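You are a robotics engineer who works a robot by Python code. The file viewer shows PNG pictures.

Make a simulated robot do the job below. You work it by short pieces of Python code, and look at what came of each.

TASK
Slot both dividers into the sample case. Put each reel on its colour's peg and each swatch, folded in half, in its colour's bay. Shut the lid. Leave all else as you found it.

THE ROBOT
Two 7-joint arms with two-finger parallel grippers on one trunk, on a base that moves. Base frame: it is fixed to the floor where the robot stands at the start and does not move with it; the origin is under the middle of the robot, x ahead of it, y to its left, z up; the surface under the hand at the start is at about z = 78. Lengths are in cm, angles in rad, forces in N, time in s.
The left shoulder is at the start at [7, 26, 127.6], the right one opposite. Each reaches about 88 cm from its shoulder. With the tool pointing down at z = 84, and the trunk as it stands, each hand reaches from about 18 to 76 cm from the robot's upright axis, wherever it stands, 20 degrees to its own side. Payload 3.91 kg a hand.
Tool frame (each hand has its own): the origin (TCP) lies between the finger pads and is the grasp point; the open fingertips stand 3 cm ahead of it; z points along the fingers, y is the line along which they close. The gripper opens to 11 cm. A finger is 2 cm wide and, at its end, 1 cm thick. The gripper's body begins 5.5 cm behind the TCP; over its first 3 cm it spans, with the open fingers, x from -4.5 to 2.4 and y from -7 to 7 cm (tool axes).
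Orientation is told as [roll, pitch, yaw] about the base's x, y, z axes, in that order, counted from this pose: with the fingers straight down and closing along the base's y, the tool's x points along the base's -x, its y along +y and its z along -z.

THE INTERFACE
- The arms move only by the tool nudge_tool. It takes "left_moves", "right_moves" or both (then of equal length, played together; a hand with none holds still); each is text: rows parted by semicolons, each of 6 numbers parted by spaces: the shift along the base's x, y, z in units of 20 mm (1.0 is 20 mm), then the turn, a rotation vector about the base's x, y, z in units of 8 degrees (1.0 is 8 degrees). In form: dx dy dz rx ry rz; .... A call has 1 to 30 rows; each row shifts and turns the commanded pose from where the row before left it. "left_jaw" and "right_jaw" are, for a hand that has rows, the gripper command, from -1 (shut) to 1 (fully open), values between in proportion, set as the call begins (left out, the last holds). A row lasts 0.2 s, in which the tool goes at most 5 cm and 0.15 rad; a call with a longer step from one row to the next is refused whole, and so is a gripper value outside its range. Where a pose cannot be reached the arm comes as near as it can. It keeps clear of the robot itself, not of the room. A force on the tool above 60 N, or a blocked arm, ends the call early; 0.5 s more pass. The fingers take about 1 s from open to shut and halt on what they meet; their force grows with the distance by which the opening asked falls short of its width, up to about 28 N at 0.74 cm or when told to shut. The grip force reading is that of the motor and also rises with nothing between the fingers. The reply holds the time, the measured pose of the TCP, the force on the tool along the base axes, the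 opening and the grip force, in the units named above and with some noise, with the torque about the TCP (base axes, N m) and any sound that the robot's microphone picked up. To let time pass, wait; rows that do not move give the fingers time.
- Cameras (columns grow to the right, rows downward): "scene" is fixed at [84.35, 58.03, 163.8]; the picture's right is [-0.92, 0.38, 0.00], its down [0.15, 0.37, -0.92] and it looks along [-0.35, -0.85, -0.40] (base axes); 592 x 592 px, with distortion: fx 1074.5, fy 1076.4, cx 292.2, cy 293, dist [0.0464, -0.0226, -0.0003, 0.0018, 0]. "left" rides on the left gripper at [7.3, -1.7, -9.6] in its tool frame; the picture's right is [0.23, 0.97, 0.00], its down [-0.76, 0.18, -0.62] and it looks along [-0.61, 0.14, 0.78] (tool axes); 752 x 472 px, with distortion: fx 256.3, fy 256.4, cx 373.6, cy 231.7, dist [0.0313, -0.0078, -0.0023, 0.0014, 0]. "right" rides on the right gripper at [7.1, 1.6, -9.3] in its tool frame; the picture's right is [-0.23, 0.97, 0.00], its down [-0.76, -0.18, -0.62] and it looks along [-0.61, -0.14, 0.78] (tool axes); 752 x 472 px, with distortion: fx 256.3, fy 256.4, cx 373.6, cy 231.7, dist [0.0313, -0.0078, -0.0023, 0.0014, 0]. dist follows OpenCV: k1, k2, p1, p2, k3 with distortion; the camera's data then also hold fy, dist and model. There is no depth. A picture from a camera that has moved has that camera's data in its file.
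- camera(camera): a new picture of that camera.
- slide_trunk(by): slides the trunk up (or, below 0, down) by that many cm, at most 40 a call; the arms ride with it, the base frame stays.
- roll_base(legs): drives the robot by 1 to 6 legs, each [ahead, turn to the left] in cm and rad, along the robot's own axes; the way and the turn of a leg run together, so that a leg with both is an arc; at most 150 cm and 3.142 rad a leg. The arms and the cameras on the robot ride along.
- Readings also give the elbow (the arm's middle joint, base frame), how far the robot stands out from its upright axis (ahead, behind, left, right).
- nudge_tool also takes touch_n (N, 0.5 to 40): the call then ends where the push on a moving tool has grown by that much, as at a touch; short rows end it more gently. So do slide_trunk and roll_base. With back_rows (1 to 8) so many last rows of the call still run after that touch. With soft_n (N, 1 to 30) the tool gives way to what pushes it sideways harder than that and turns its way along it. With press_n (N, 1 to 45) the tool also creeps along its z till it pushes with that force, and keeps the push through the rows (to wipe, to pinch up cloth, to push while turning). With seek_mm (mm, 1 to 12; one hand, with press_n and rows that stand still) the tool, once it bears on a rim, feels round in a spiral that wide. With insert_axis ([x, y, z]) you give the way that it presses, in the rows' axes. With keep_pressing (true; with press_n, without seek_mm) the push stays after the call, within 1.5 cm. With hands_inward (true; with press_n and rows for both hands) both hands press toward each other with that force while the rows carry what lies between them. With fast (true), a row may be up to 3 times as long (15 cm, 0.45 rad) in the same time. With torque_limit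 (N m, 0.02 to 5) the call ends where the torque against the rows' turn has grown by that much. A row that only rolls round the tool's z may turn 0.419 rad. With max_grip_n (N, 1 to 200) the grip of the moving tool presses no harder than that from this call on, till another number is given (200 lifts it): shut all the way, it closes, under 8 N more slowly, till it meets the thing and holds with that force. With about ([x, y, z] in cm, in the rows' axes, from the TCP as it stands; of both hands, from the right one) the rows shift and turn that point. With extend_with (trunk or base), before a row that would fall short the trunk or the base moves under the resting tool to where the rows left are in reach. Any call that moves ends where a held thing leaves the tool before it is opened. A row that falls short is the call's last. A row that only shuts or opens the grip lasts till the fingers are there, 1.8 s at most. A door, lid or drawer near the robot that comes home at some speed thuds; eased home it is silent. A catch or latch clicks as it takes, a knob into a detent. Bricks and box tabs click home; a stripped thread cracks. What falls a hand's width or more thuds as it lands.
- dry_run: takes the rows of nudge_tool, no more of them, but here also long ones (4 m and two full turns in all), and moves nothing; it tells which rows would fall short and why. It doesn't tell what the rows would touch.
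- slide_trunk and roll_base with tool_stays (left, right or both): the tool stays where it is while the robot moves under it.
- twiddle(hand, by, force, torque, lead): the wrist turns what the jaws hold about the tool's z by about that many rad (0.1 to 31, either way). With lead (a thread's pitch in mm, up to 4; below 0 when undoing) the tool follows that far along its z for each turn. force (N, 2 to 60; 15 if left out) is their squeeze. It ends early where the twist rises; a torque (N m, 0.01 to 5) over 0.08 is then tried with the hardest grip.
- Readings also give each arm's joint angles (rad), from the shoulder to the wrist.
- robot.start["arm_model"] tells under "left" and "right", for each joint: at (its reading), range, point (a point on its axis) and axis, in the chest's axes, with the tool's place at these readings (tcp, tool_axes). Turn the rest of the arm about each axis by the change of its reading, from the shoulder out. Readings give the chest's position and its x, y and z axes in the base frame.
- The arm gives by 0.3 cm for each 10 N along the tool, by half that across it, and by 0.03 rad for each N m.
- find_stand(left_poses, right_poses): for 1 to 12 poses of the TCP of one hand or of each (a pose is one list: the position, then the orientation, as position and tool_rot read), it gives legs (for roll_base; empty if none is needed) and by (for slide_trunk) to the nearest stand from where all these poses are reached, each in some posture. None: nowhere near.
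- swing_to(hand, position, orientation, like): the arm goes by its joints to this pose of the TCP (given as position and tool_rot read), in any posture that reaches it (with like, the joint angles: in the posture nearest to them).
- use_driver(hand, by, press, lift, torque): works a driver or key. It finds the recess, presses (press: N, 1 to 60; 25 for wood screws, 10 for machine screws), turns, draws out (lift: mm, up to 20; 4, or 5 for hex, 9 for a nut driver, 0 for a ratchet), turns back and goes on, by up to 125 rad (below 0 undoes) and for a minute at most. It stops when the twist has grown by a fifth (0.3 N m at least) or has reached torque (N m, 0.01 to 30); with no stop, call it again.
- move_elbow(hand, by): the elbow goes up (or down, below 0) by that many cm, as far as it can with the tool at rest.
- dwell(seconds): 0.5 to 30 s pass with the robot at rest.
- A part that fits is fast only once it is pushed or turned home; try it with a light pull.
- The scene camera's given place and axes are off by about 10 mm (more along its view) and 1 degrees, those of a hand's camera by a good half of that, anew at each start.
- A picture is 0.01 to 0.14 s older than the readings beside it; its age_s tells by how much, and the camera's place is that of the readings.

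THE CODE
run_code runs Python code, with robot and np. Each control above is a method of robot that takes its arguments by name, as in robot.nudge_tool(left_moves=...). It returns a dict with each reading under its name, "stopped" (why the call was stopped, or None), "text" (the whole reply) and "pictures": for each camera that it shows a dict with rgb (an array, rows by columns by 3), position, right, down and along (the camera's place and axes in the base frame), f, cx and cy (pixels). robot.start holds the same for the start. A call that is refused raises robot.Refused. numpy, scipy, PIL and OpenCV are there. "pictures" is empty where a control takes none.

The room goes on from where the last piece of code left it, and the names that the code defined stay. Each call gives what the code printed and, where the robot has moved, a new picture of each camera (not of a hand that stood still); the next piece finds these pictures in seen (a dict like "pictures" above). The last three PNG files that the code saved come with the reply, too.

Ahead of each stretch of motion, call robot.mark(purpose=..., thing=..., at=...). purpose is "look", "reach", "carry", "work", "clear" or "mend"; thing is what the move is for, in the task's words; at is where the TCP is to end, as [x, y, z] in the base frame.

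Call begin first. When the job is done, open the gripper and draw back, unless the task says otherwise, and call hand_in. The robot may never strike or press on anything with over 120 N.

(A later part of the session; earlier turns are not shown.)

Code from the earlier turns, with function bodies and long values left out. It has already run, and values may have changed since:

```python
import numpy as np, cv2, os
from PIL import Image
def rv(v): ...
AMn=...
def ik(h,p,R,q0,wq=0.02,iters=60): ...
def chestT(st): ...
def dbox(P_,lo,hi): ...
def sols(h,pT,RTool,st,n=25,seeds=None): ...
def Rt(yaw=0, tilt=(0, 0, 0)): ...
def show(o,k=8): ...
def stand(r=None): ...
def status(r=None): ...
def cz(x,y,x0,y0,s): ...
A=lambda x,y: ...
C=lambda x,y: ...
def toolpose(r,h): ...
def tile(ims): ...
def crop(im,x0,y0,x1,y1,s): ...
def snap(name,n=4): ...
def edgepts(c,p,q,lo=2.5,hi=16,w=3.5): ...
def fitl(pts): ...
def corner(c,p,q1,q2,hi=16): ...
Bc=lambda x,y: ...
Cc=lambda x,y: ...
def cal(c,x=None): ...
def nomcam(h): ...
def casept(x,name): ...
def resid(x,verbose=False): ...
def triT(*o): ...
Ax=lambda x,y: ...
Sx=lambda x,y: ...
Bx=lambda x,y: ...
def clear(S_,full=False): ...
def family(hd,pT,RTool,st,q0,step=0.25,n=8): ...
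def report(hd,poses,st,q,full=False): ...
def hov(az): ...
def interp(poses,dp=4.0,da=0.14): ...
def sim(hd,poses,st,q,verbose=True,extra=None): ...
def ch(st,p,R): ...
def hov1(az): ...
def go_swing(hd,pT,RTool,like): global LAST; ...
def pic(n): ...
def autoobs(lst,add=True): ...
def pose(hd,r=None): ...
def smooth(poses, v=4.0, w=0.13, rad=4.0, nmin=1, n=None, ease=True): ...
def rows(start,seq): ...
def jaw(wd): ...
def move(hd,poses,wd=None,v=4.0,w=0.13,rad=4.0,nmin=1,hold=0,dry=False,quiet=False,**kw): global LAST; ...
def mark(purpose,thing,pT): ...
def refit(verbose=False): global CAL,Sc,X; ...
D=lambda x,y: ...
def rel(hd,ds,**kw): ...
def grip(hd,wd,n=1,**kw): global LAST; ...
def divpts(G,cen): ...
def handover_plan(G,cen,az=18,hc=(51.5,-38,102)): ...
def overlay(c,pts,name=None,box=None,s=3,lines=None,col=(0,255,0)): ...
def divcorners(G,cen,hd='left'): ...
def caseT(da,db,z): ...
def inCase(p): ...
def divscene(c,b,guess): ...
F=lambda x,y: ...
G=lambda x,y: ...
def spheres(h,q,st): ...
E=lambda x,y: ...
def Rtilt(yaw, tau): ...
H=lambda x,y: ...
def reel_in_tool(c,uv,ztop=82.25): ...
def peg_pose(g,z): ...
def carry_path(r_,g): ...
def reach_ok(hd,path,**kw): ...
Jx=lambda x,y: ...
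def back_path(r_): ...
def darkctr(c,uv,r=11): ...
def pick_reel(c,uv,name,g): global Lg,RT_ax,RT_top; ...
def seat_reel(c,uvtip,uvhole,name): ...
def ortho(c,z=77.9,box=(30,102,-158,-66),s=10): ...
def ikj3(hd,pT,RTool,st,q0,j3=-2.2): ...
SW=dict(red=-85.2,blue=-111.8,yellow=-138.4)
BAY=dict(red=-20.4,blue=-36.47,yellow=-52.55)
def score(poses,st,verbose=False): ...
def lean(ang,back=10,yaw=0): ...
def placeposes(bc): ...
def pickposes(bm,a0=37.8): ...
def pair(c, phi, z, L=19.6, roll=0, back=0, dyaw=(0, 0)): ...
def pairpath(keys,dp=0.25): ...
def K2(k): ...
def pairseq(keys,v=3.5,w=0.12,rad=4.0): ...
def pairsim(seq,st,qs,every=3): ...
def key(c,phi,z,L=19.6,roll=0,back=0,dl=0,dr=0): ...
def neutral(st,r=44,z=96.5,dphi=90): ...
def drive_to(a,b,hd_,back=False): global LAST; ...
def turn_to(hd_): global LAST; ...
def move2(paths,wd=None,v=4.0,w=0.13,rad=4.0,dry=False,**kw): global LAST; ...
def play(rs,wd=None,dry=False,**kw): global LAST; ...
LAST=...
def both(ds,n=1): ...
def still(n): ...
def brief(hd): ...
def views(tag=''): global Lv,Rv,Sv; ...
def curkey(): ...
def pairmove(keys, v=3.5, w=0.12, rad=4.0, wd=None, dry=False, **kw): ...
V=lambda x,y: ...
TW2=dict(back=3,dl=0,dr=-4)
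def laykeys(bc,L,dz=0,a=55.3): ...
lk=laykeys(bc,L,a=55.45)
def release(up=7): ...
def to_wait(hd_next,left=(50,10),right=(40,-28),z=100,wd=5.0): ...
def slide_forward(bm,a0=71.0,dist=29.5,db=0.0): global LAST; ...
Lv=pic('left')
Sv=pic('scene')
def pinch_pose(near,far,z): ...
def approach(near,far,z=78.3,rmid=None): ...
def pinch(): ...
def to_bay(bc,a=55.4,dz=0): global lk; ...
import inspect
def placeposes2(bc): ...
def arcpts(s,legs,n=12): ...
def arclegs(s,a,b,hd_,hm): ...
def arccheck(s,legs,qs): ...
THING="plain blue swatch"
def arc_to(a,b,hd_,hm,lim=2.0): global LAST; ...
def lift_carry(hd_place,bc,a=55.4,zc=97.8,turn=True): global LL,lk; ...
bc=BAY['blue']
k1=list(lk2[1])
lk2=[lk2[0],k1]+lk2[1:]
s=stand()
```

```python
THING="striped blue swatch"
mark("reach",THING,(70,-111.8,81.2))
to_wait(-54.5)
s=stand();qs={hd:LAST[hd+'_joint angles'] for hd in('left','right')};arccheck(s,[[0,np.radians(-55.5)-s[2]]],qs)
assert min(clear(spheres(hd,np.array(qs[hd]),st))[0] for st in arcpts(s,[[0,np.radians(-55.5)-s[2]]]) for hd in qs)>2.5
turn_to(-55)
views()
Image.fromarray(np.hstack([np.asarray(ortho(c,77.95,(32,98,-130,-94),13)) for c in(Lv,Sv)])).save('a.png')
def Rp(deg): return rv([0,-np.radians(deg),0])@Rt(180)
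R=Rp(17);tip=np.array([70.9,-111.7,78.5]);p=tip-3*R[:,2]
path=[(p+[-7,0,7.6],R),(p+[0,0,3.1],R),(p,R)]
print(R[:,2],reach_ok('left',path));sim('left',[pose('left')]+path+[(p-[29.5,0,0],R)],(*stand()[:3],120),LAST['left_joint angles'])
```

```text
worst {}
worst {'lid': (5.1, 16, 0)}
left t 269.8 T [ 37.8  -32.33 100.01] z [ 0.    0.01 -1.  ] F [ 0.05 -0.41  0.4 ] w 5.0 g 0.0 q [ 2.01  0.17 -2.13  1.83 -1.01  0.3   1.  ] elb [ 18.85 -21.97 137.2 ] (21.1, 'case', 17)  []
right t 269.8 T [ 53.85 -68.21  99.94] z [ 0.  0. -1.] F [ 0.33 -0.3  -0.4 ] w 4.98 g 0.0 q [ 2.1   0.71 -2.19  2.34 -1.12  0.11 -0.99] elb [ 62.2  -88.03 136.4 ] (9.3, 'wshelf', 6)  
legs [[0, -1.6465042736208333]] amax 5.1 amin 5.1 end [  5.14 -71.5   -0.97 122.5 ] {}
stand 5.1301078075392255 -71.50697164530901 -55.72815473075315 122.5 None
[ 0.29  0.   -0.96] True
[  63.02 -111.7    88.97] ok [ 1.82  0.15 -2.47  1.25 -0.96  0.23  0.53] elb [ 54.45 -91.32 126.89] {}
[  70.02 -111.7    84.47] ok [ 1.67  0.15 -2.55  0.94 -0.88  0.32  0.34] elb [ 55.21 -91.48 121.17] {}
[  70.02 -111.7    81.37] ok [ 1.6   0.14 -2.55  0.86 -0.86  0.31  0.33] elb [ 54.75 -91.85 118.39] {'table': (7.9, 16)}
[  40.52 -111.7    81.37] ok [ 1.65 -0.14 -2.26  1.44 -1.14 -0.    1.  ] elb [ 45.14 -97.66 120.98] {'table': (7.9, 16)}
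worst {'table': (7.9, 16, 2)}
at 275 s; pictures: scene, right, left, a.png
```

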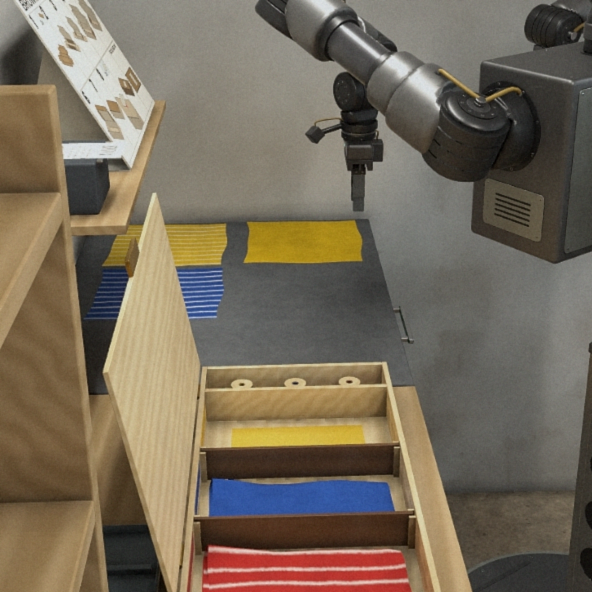

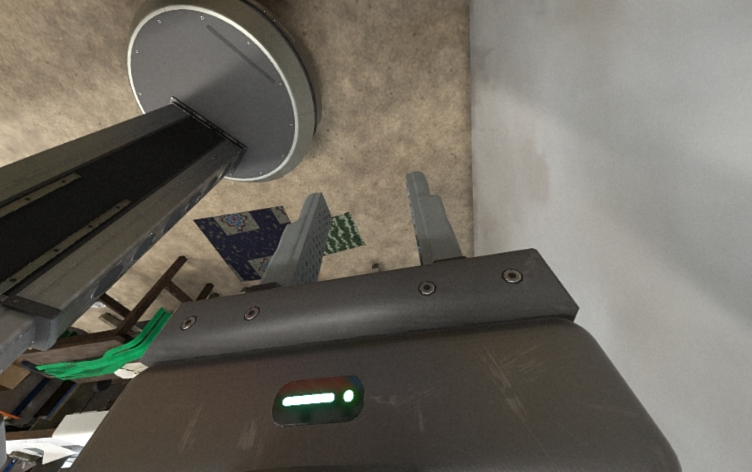

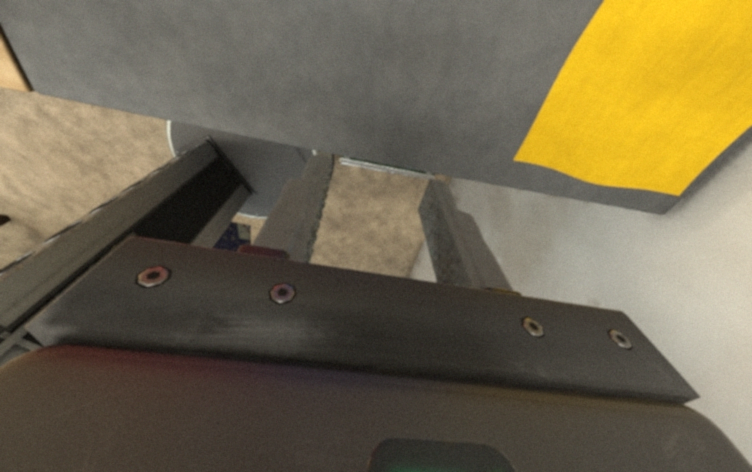

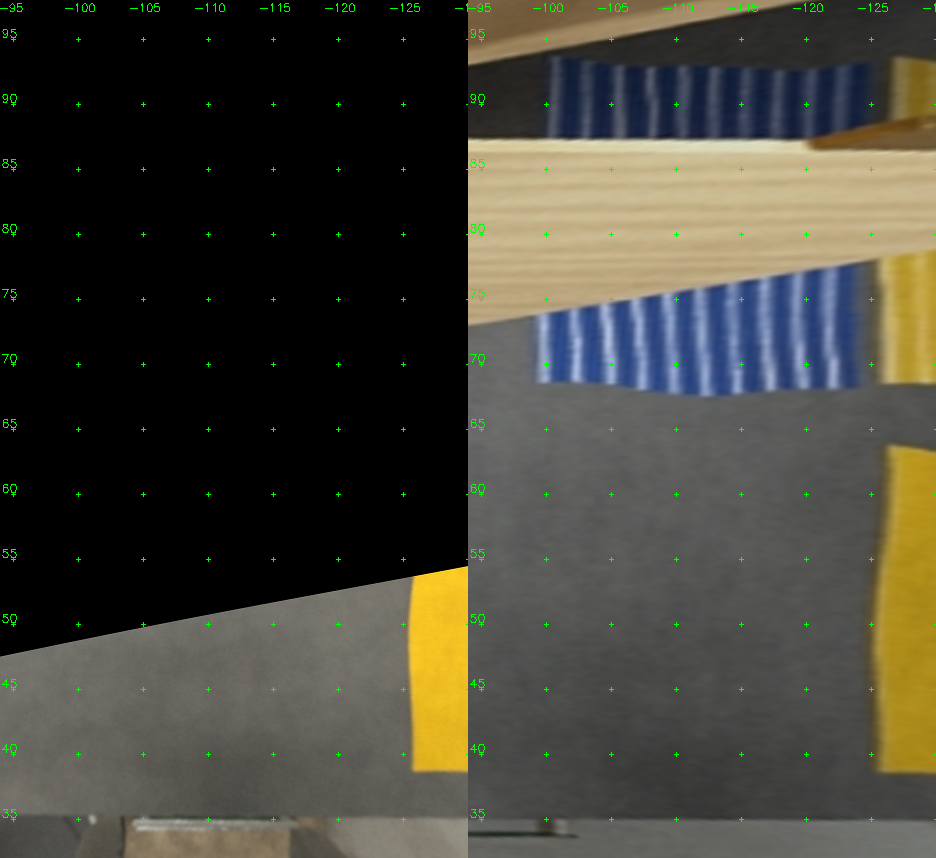

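```python
def slide_forward(bm,a0=70.9,dist=29.8,db=0.0,tl=17):
    global LAST
    R=Rp(tl);tip=np.array([a0,bm,78.35+0.7*np.sin(np.radians(tl))]);p=tip-3*R[:,2]
    mark("reach",THING,p)
    path=[(p+[-7,0,7.6],R),(p+[0,0,3.1],R),(p,R)]
    assert reach_ok('left',path)
    move('left',path,v=4,rad=2.5)
    mark("work",THING,p+[-dist,db,-0.2])
    LAST=robot.nudge_tool(left_moves=';'.join(['0 0 0 0 0 0']*3),press_n=3.5);brief('left')
    p,R=pose('left');rs=rows((p,R),smooth([(p,R),(p+[-dist,db,0],R)],v=2.5))
    LAST=robot.nudge_tool(left_moves=';'.join(rs),press_n=3.5);brief('left')
slide_forward(-111.8,db=2.0)
views()
Image.fromarray(np.hstack([np.asarray(ortho(c,77.95,(32,72,-128,-92),15)) for c in(Lv,Sv)])).save('a.png')
```

```text
left t 277.2 T [  70.   -111.71   81.41] z [ 0.29  0.   -0.96] F [-0.48  0.14  0.5 ] w 5.0 g 0.0 q [ 1.46  0.16 -2.24  0.66 -1.04  0.15  0.06] elb [ 54.48 -91.36 116.2 ] (7.9, 'table', 16)  []
left t 278.1 T [  70.12 -111.76   81.24] z [ 0.29  0.   -0.96] F [-0.62  0.51  2.4 ] w 5.0 g 0.0 q [ 1.45  0.15 -2.24  0.64 -1.04  0.15  0.05] elb [ 54.33 -91.53 116.  ] (7.7, 'table', 16)  []
left t 281.3 T [  41.55 -109.89   81.24] z [ 0.33 -0.   -0.95] F [18.56 -1.35 30.4 ] w 5.0 g 0.0 q [ 1.44 -0.03 -1.98  1.39 -1.41 -0.28  0.88] elb [ 48.28 -95.62 116.3 ] (7.5, 'table', 16)  []
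at 281 s; pictures: scene, left, a.png
```

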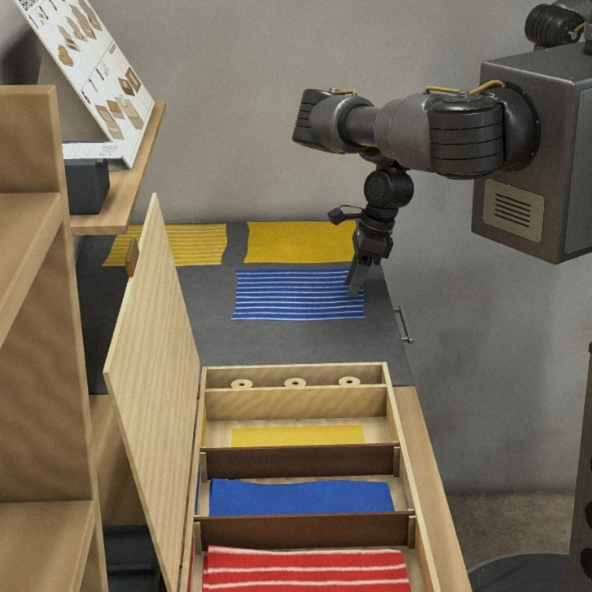

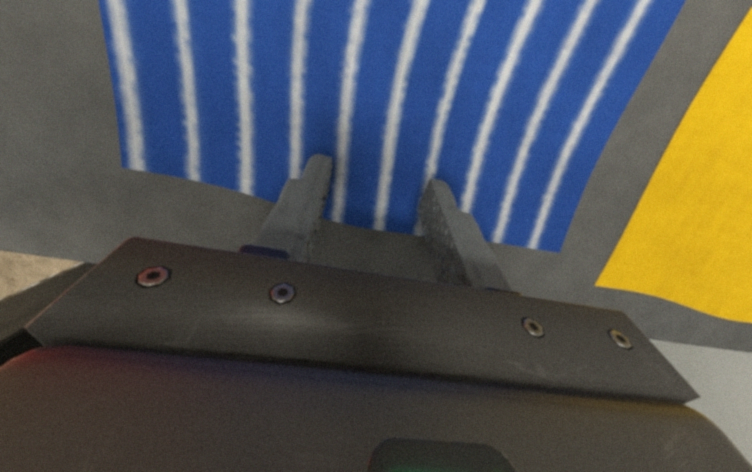

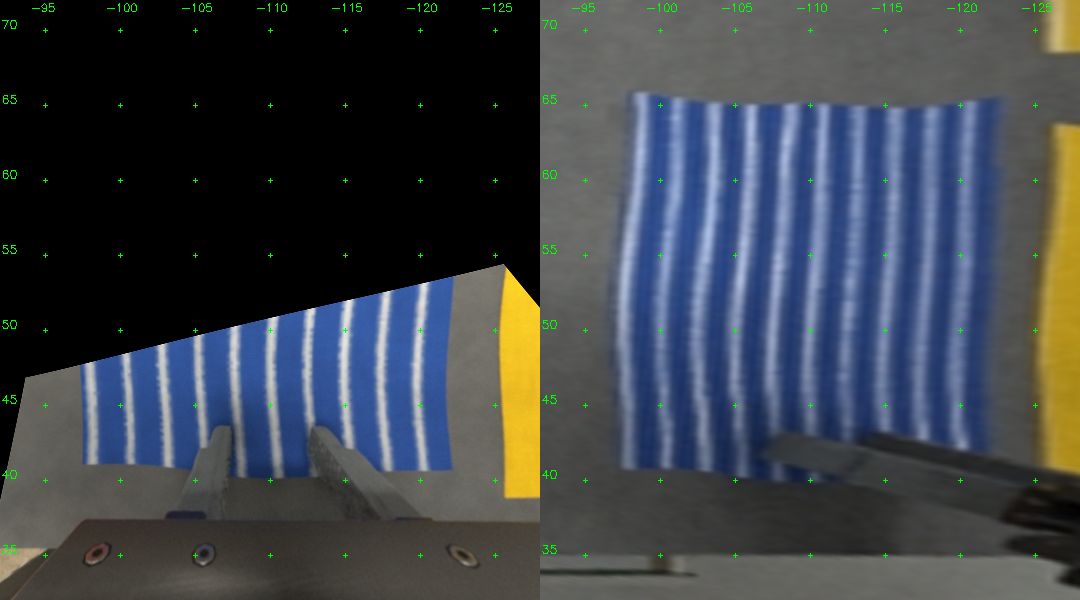

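```python
print(LAST['text'][:900])
p,R=pose('left')
mark("reach",THING,(62.4,-110.45,81.3))
move('left',[(p+[0.8,0,3.5],R)],v=2.0)
status()
views()
Image.fromarray(np.hstack([np.asarray(ortho(c,77.95,(32,72,-128,-92),15)) for c in(Lv,Sv)])).save('a.png')
```

```text
t: 281.3
left_position: [0.17, -117.48, 81.24]
left_tool_rot: [0.002, 0.332, 2.78]
left_ft_force: [16.9, -7.8, 30.4]
left_torque: [-0.1, -0.66, -0.1]
left_grip_width: 5.0
left_grasp_force: 0.0
left_joint angles: [1.438, -0.03, -1.979, 1.393, -1.405, -0.279, 0.88]
left_elbow: [11.5, -106.5, 116.3]
right_position: [-38.09, -114.12, 100.04]
right_tool_rot: [0.005, 0.0, 2.758]
right_ft_force: [0.0, -0.2, -0.8]
right_torque: [0.02, 0.0, 0.0]
right_grip_width: 4.98
right_grasp_force: 0.1
right_joint angles: [2.103, 0.707, -2.189, 2.34, -1.121, 0.113, -0.984]
right_elbow: [-59.6, -113.3, 136.4]
left joints allow a turn about the tool's z of: [4.014, -2.094]
trunk travel left (down, up): [-73.5, 20.5]
robot x, y, heading: [-20.5, -68.54, -1.337]
stands out: [57.0, 28.0, 32.0, 56.0]
chest position: [-20.29, -68.52, 122.48]
chest axes: [[0.2359, -0.9718, 0.0011], [0.9718, 0.2359, -0.0009], [0.0006
left t 282.4 T [  41.47 -109.77   83.55] z [ 0.29  0.   -0.96] F [-0.9  -0.45  0.5 ] w 5.0 g 0.1 q [ 1.55 -0.03 -2.07  1.49 -1.31 -0.16  0.94] elb [ 48.7  -95.89 120.3 ] (10.1, 'table', 16)  []
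t 282.4 stopped None stand [  5.14 -71.5  -55.74 122.72]
left T [  41.47 -109.77   83.55] z [ 0.29  0.   -0.96] y [-0. -1. -0.] F [-0.9  -0.45  0.5 ] w 5.0 g 0.1 
    q [ 1.55 -0.03 -2.07  1.49 -1.31 -0.16  0.94] elb [ 48.7  -95.89 120.3 ] (10.1, 'table', 16)
right T [   4.58 -120.36   99.97] z [-0. -0. -1.] y [-0.02 -1.    0.  ] F [-0.27 -0.42 -0.2 ] w 4.98 g 0.1 
    q [ 2.1   0.7  -2.19  2.34 -1.12  0.11 -0.98] elb [ -15.74 -127.09  136.5 ] (19.9, 'wall', 6)
at 282 s; pictures: scene, left, a.png
```

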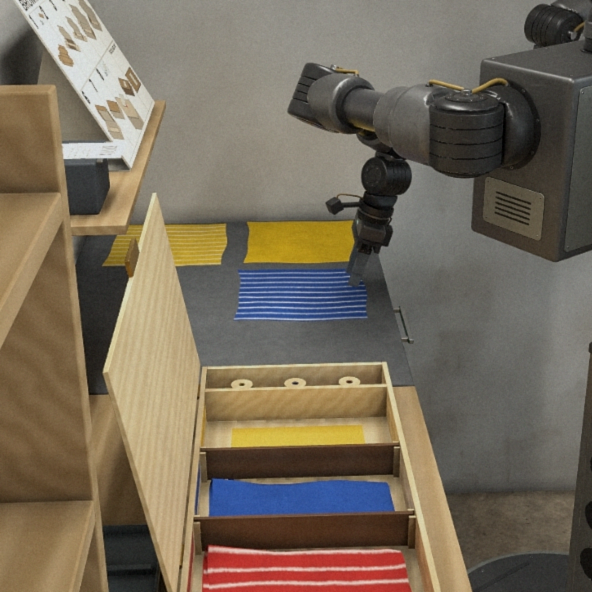

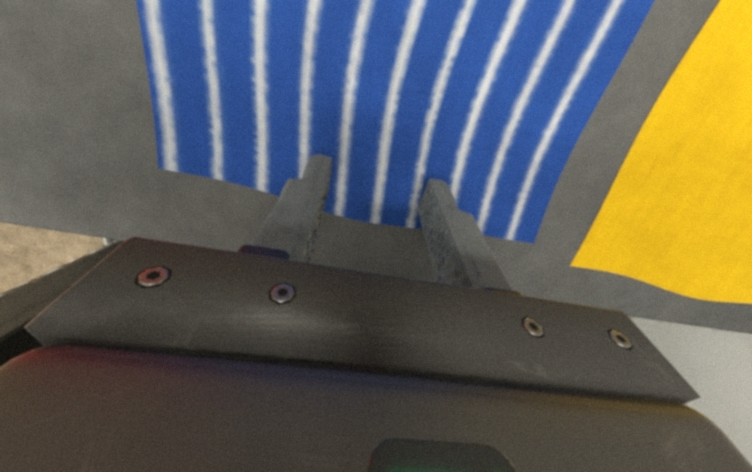

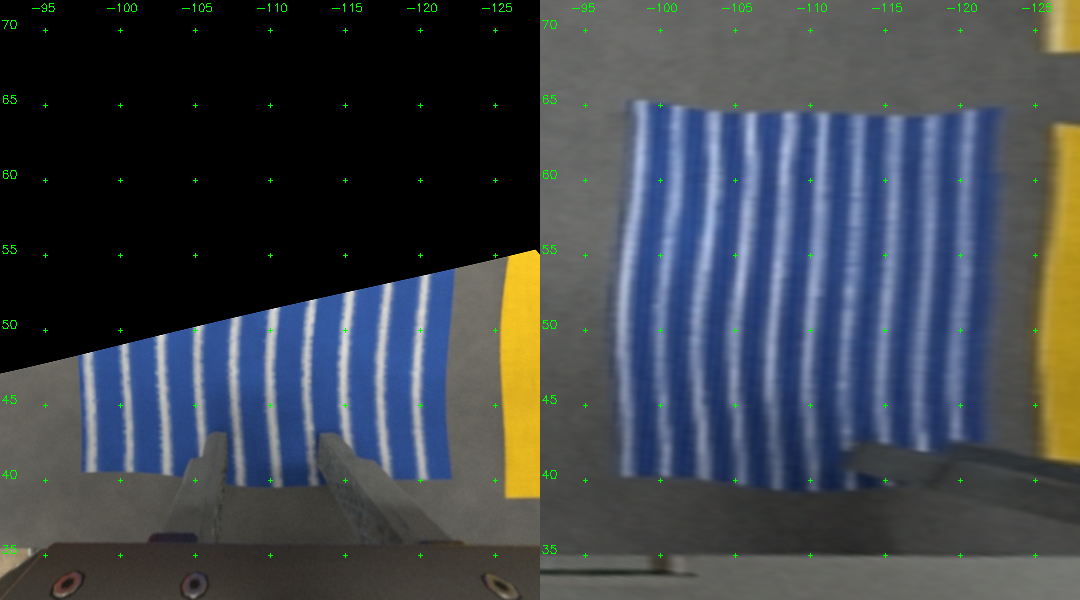

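```python
def approach(near,far,z=78.3,rmid=None):
    ps=K2(np.array(pinch_pose(near,far,z)));paths={}
    pl,Rl=pose('left');pt,Rtl=ps['left']
    paths['left']=([(pl+[1,0,3.5],Rl),(pt+[0,0,3.5],Rtl)] if pl[2]<82.5 else [(pt+[-1,0,3.8],Rtl)] if pl[2]<86 else [(pt+[0,0,5],Rtl)])+[ps['left']]
    pr_,Rr=pose('right');pt,Rtr=ps['right']
    paths['right']=[(pt+[0,0,6],Rtr),ps['right']]
    if pl[2]<85: paths['right']=[((pt+pr_)/2*[1,1,0]+[0,0,94],Rtr)]+paths['right']
    mark("reach",THING,ps['left'][0]);move2(paths,wd=5.0,v=3.8,rad=2.5)
approach((42.3,-109.7),(61.85,-110.45))
views()
Image.fromarray(np.hstack([np.asarray(ortho(c,77.95,(32,72,-128,-92),15)) for c in(Lv,Rv)])).save('a.png')
```

```text
left t 285.7 T [  61.84 -110.43   81.25] z [ 0.  0. -1.] F [-0.42  0.27  0.3 ] w 5.0 g 0.1 q [ 1.51  0.25 -2.17  0.95 -1.02  0.29  0.16] elb [ 57.16 -89.4  118.5 ] (8.6, 'table', 15)  []
right t 285.7 T [  42.35 -109.66   81.3 ] z [ 0. -0. -1.] F [ 0.23 -0.34 -0.4 ] w 4.98 g 0.0 q [ 1.46 -0.38 -2.12  0.87 -1.11  0.23 -1.16] elb [  20.3  -110.43  117.2 ] (8.6, 'table', 15)
at 286 s; pictures: scene, right, left, a.png
```

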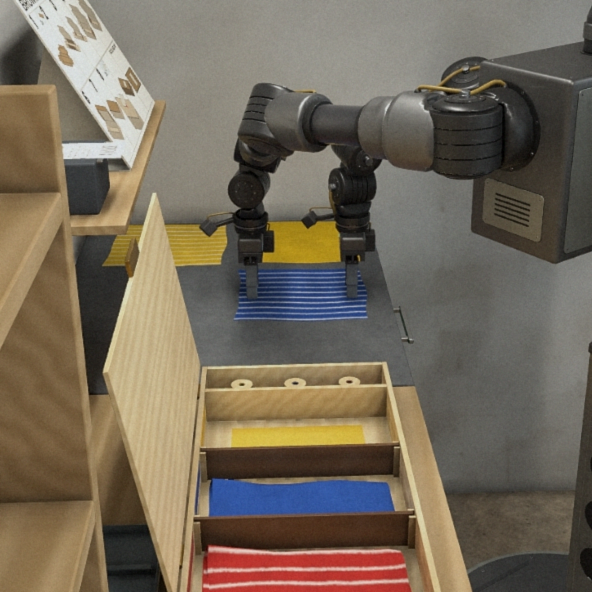

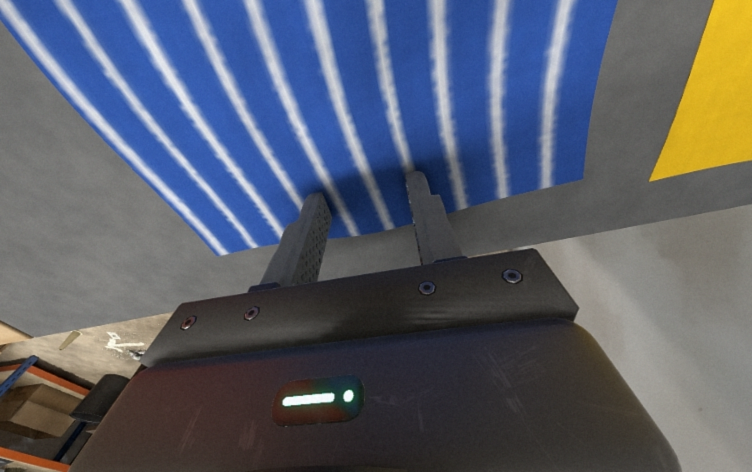

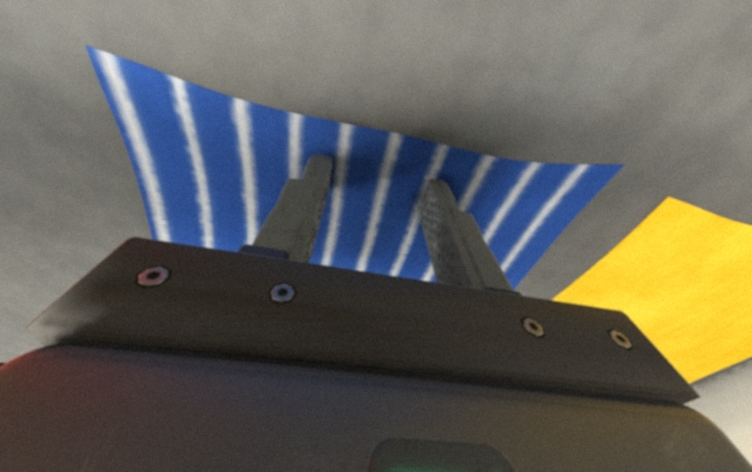

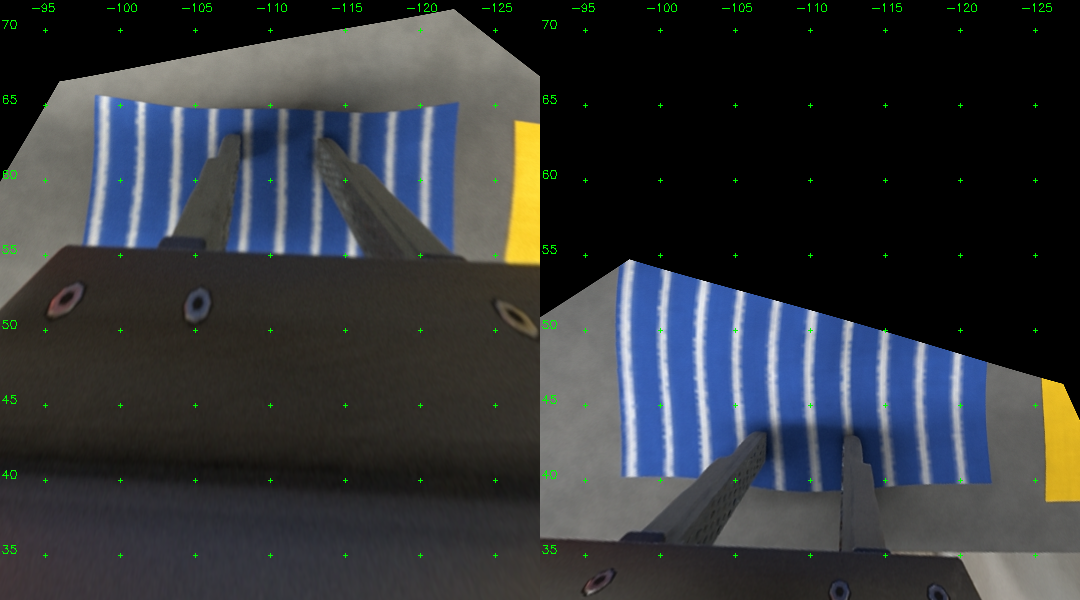

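```python
def laykeys(bc,L,dz=0,a=55.3):
    return [key((a,bc+10.8),179.8,96.3,L,roll=25,**TW2),key((a,bc+10.6),179.8,93.2,L,roll=25,**TW2),key((a,bc+3.7),179.8,89.5,L,roll=25,**TW2),key((a,bc-0.5),179.8,84.7+dz,L,roll=24,**TW2),key((a,bc-3.3),179.8,81.3+dz,L,roll=21,**TW2),key((a,bc-4.1),179.8,79.9+dz,L,roll=16,**TW2)]
pinch()
assert LAST['left_grip_width']>0.08 and LAST['right_grip_width']>0.08
lift_carry(39.5,BAY['blue'])
to_bay(BAY['blue'],55.4,0.35)
```

```text
left t 286.8 T [  61.83 -110.37   81.09] z [ 0. -0. -1.] F [0.71 1.23 5.7 ] w 5.0 g 0.1 q [ 1.5   0.25 -2.17  0.94 -1.02  0.29  0.16] elb [ 57.06 -89.43 118.3 ] (8.4, 'table', 16)  []
right t 286.8 T [  42.31 -109.72   81.1 ] z [ 0. -0. -1.] F [ 0.11 -1.14  4.4 ] w 4.98 g 0.0 q [ 1.46 -0.38 -2.12  0.86 -1.1   0.23 -1.17] elb [  20.27 -110.33  117.  ] (8.4, 'table', 16)  
left t 288.6 T [  61.77 -110.39   81.09] z [-0. -0. -1.] F [-1.31 -0.49  5.9 ] w 0.18 g 27.9 q [ 1.5   0.25 -2.17  0.94 -1.01  0.29  0.16] elb [ 57.12 -89.3  118.3 ] (8.3, 'table', 15)  []
right t 288.6 T [  42.35 -109.6    81.1 ] z [-0. -0. -1.] F [-0.86  0.85  3.5 ] w 0.18 g 27.8 q [ 1.45 -0.39 -2.13  0.85 -1.11  0.24 -1.17] elb [  20.48 -110.04  117.  ] (8.3, 'table', 15)  
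L 19.432783369920518
left t 291.9 T [  37.88 -102.33  100.59] z [-0.  0. -1.] F [-0.6  -0.12  0.1 ] w 0.18 g 27.4 q [ 1.93  0.24 -1.89  2.04 -1.21  0.21  1.78] elb [ 55.69 -88.34 134.6 ] (15.8, 'wshelf', 6)  []
right t 291.9 T [  21.75 -113.22  100.58] z [-0.  0. -1.] F [ 0.22 -0.02 -0.5 ] w 0.18 g 28.0 q [ 1.93  0.24 -1.9   2.05 -1.2   0.21 -1.35] elb [   2.37 -124.66  134.8 ] (22.4, 'wall', 6)  
stand 5.1229554885674045 -71.40281385955429 39.22367302827497 122.5 None
left t 299.6 T [ 45.59 -26.93  99.03] z [ 0.05  0.42 -0.91] F [ 0.42 -0.27  0.7 ] w 0.18 g 27.8 q [ 1.92 -0.08 -2.17  1.47 -1.28  0.08  2.37] elb [ 25.53 -28.64 133.8 ] (18.0, 'case', 15)  []
right t 299.6 T [ 64.94 -26.98  99.06] z [ 0.06  0.42 -0.91] F [-0.52  0.23 -0.3 ] w 0.18 g 27.7 q [ 1.75 -0.04 -2.2   0.8  -0.73  0.45 -2.81] elb [ 53.39 -60.36 127.3 ] (4.8, 'lid', 16)
at 300 s; pictures: scene, right, left, a.png
```

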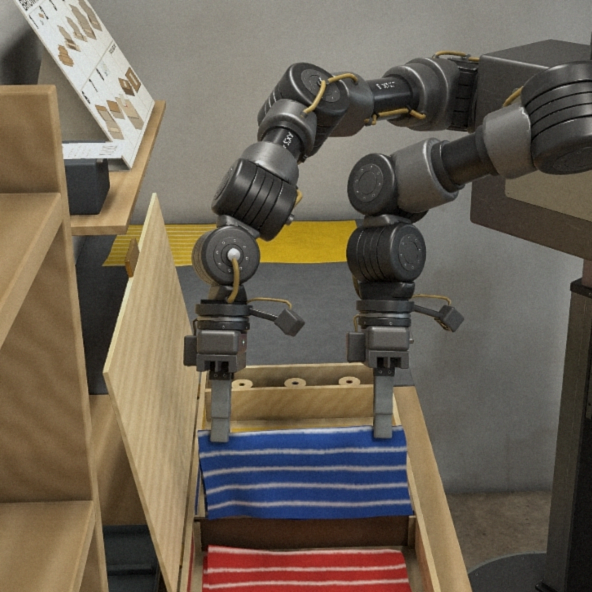

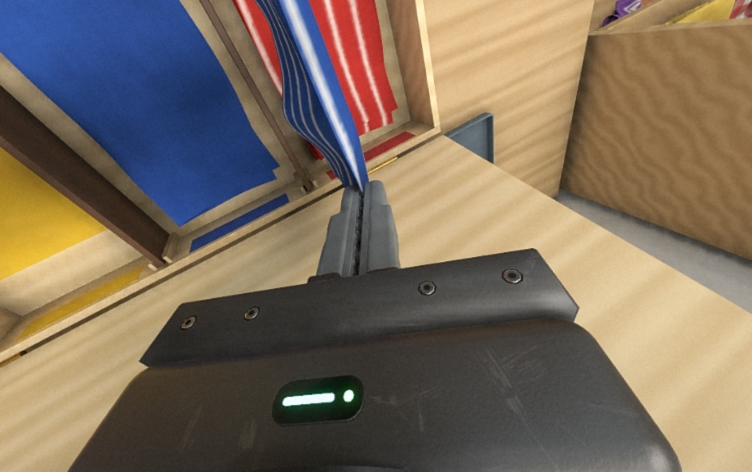

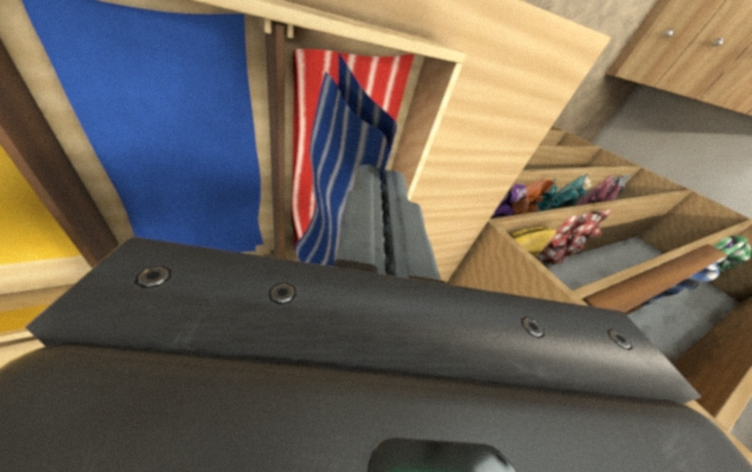

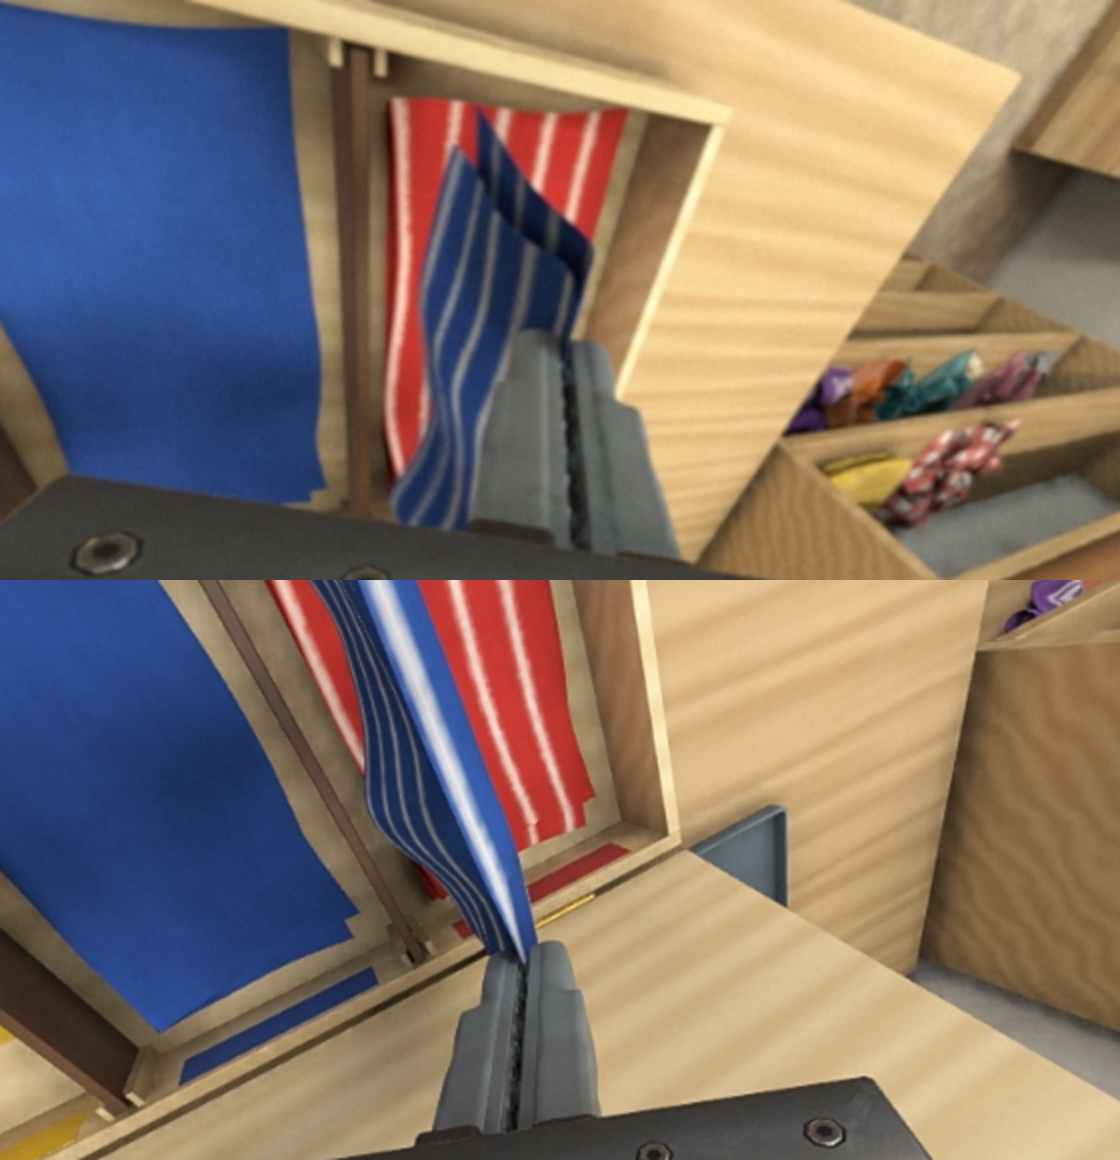

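```python
for k in lk[1:]:k[4]=19.42
pairmove(lk,v=1.5,rad=1.25)
views();Image.fromarray(np.vstack([crop(Lv['rgb'],100,0,660,330,2),crop(Rv['rgb'],100,0,660,330,2)])).save('a.png')
```

```text
left t 304.1 T [ 45.55 -41.32  83.1 ] z [ 0.06  0.28 -0.96] F [ 0.96 -0.28  0.7 ] w 0.18 g 28.4 q [ 1.57 -0.28 -2.14  1.35 -1.22 -0.09  2.54] elb [ 29.99 -34.55 120.7 ] (3.0, 'case', 15)  []
right t 304.1 T [ 64.9  -41.42  83.1 ] z [ 0.05  0.27 -0.96] F [-0.26  0.12 -0.4 ] w 0.18 g 27.9 q [ 1.6   0.23 -2.26  1.24 -0.66  0.12 -2.83] elb [ 59.93 -68.37 121.5 ] (2.2, 'lid', 16)
at 304 s; pictures: scene, right, left, a.png
```

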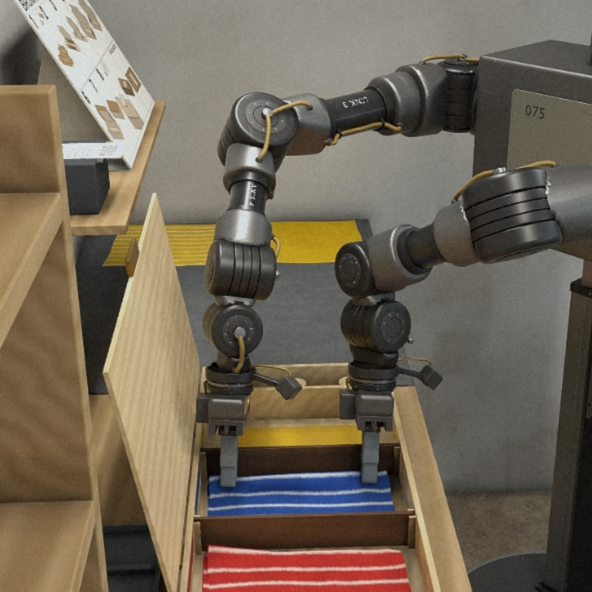

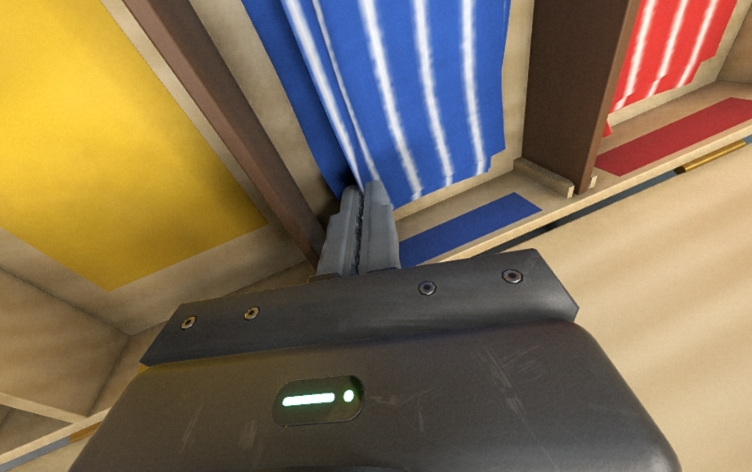

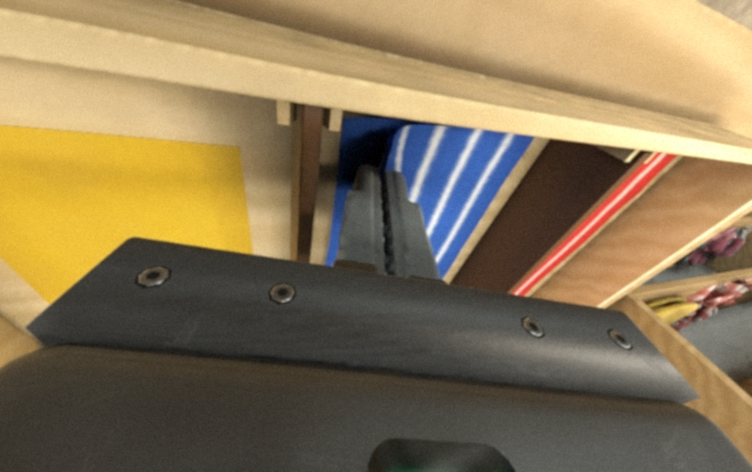

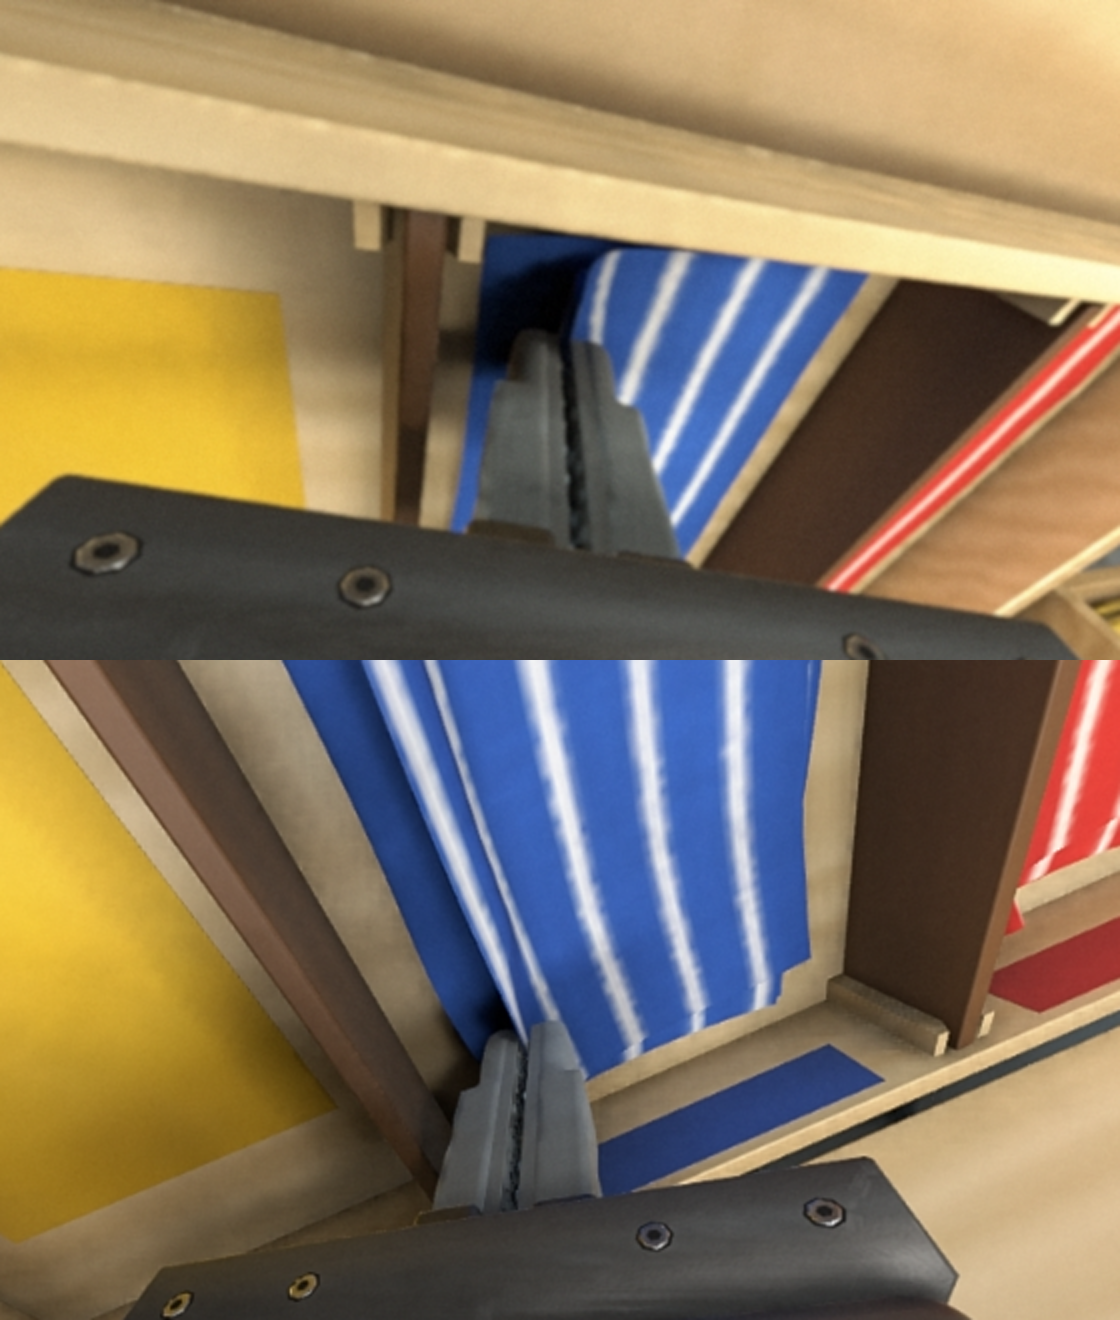

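```python
release(8)
views()
Image.fromarray(np.hstack([np.asarray(ortho(c,78.9,(38,72,-48,-24),22)) for c in(Lv,Rv)])).save('a.png')
def placeposes2(bc):
    ks=laykeys(bc,19.5,0,55.4);out=[]
    for k in(ks[0],ks[-1]):
        ps=K2(np.array(k));out+=[('right',*ps['right'],-2.6),('left',*ps['left'],2.7)]
    return out
print('ref blue',score(placeposes2(BAY['blue']),(5.1,-71.4,np.radians(39.2),122.5)),score(pickposes(-111.8,37.9),(5.2,-71.6,np.radians(-50.8),122.4)),score(pickposes(-110,39.6),(5.1,-71.5,np.radians(-55.7),122.5)))
for a0 in(5.5,7):
 for b0 in (-88,-90,-92,-94,-98):
    for zc in (118,122):
        sp=max([(round(score(pickposes(SW['yellow'],37.9),(a0,b0,np.radians(h),zc)),2),h) for h in range(-40,-70,-2)])
        sl=max([(round(score(placeposes2(BAY['yellow']),(a0,b0,np.radians(h),zc)),2),h) for h in range(30,60,2)])
        print(a0,b0,zc,sp,sl)
print(AMn['right']['rng'])
```

```text
left t 304.7 T [ 45.57 -41.35  83.08] z [ 0.06  0.28 -0.96] F [-0.03 -0.76  0.9 ] w 1.48 g 0.2 q [ 1.57 -0.28 -2.14  1.35 -1.22 -0.09  2.54] elb [ 29.99 -34.55 120.7 ] (3.0, 'case', 15)  []
right t 304.7 T [ 64.95 -41.44  83.07] z [ 0.05  0.27 -0.96] F [ 0.37  0.14 -0.4 ] w 1.48 g 0.0 q [ 1.6   0.23 -2.26  1.24 -0.66  0.12 -2.83] elb [ 59.93 -68.37 121.5 ] (2.1, 'lid', 16)  
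left t 306.6 T [ 45.   -43.62  90.8 ] z [ 0.06  0.28 -0.96] F [-0.5  -0.08  0.3 ] w 1.48 g 0.0 q [ 1.71 -0.28 -2.    1.49 -1.35 -0.02  2.64] elb [ 29.9  -34.58 126.  ] (10.7, 'case', 15)  []
right t 306.6 T [ 64.43 -43.63  90.75] z [ 0.05  0.27 -0.96] F [ 0.34  0.23 -0.3 ] w 1.48 g 0.1 q [ 1.76  0.32 -2.22  1.46 -0.75  0.12 -2.76] elb [ 61.26 -71.61 127.6 ] (3.9, 'lid', 16)  
ref blue 0.13307985117384602 0.22984913428079062 0.011082346177499702
5.5 -88 118 (-1, -40) (0.19, 40)
5.5 -88 122 (-1, -40) (0.15, 40)
5.5 -90 118 (-1, -40) (0.19, 42)
5.5 -90 122 (-1, -40) (0.16, 42)
5.5 -92 118 (0.06, -58) (0.15, 44)
5.5 -92 122 (-1, -40) (0.15, 44)
5.5 -94 118 (0.21, -56) (0.09, 48)
5.5 -94 122 (0.07, -58) (0.08, 48)
5.5 -98 118 (0.28, -54) (-0.07, 54)
5.5 -98 122 (0.32, -52) (-0.1, 54)
7 -88 118 (-1, -40) (0.23, 40)
7 -88 122 (-1, -40) (0.19, 40)
7 -90 118 (-0.01, -60) (0.24, 42)
7 -90 122 (-1, -40) (0.2, 42)
7 -92 118 (0.2, -58) (0.22, 44)
7 -92 122 (0.06, -60) (0.21, 44)
7 -94 118 (0.24, -56) (0.18, 46)
7 -94 122 (0.19, -56) (0.18, 46)
7 -98 118 (0.31, -54) (0.02, 52)
7 -98 122 (0.35, -54) (0.04, 52)
[[-1.15  2.97]
 [-0.4   2.57]
 [-2.57  2.57]
 [ 0.03  2.51]
 [-1.47  1.47]
 [-2.01  2.01]
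 [-3.    3.  ]]
at 307 s; pictures: scene, right, left, a.png
```

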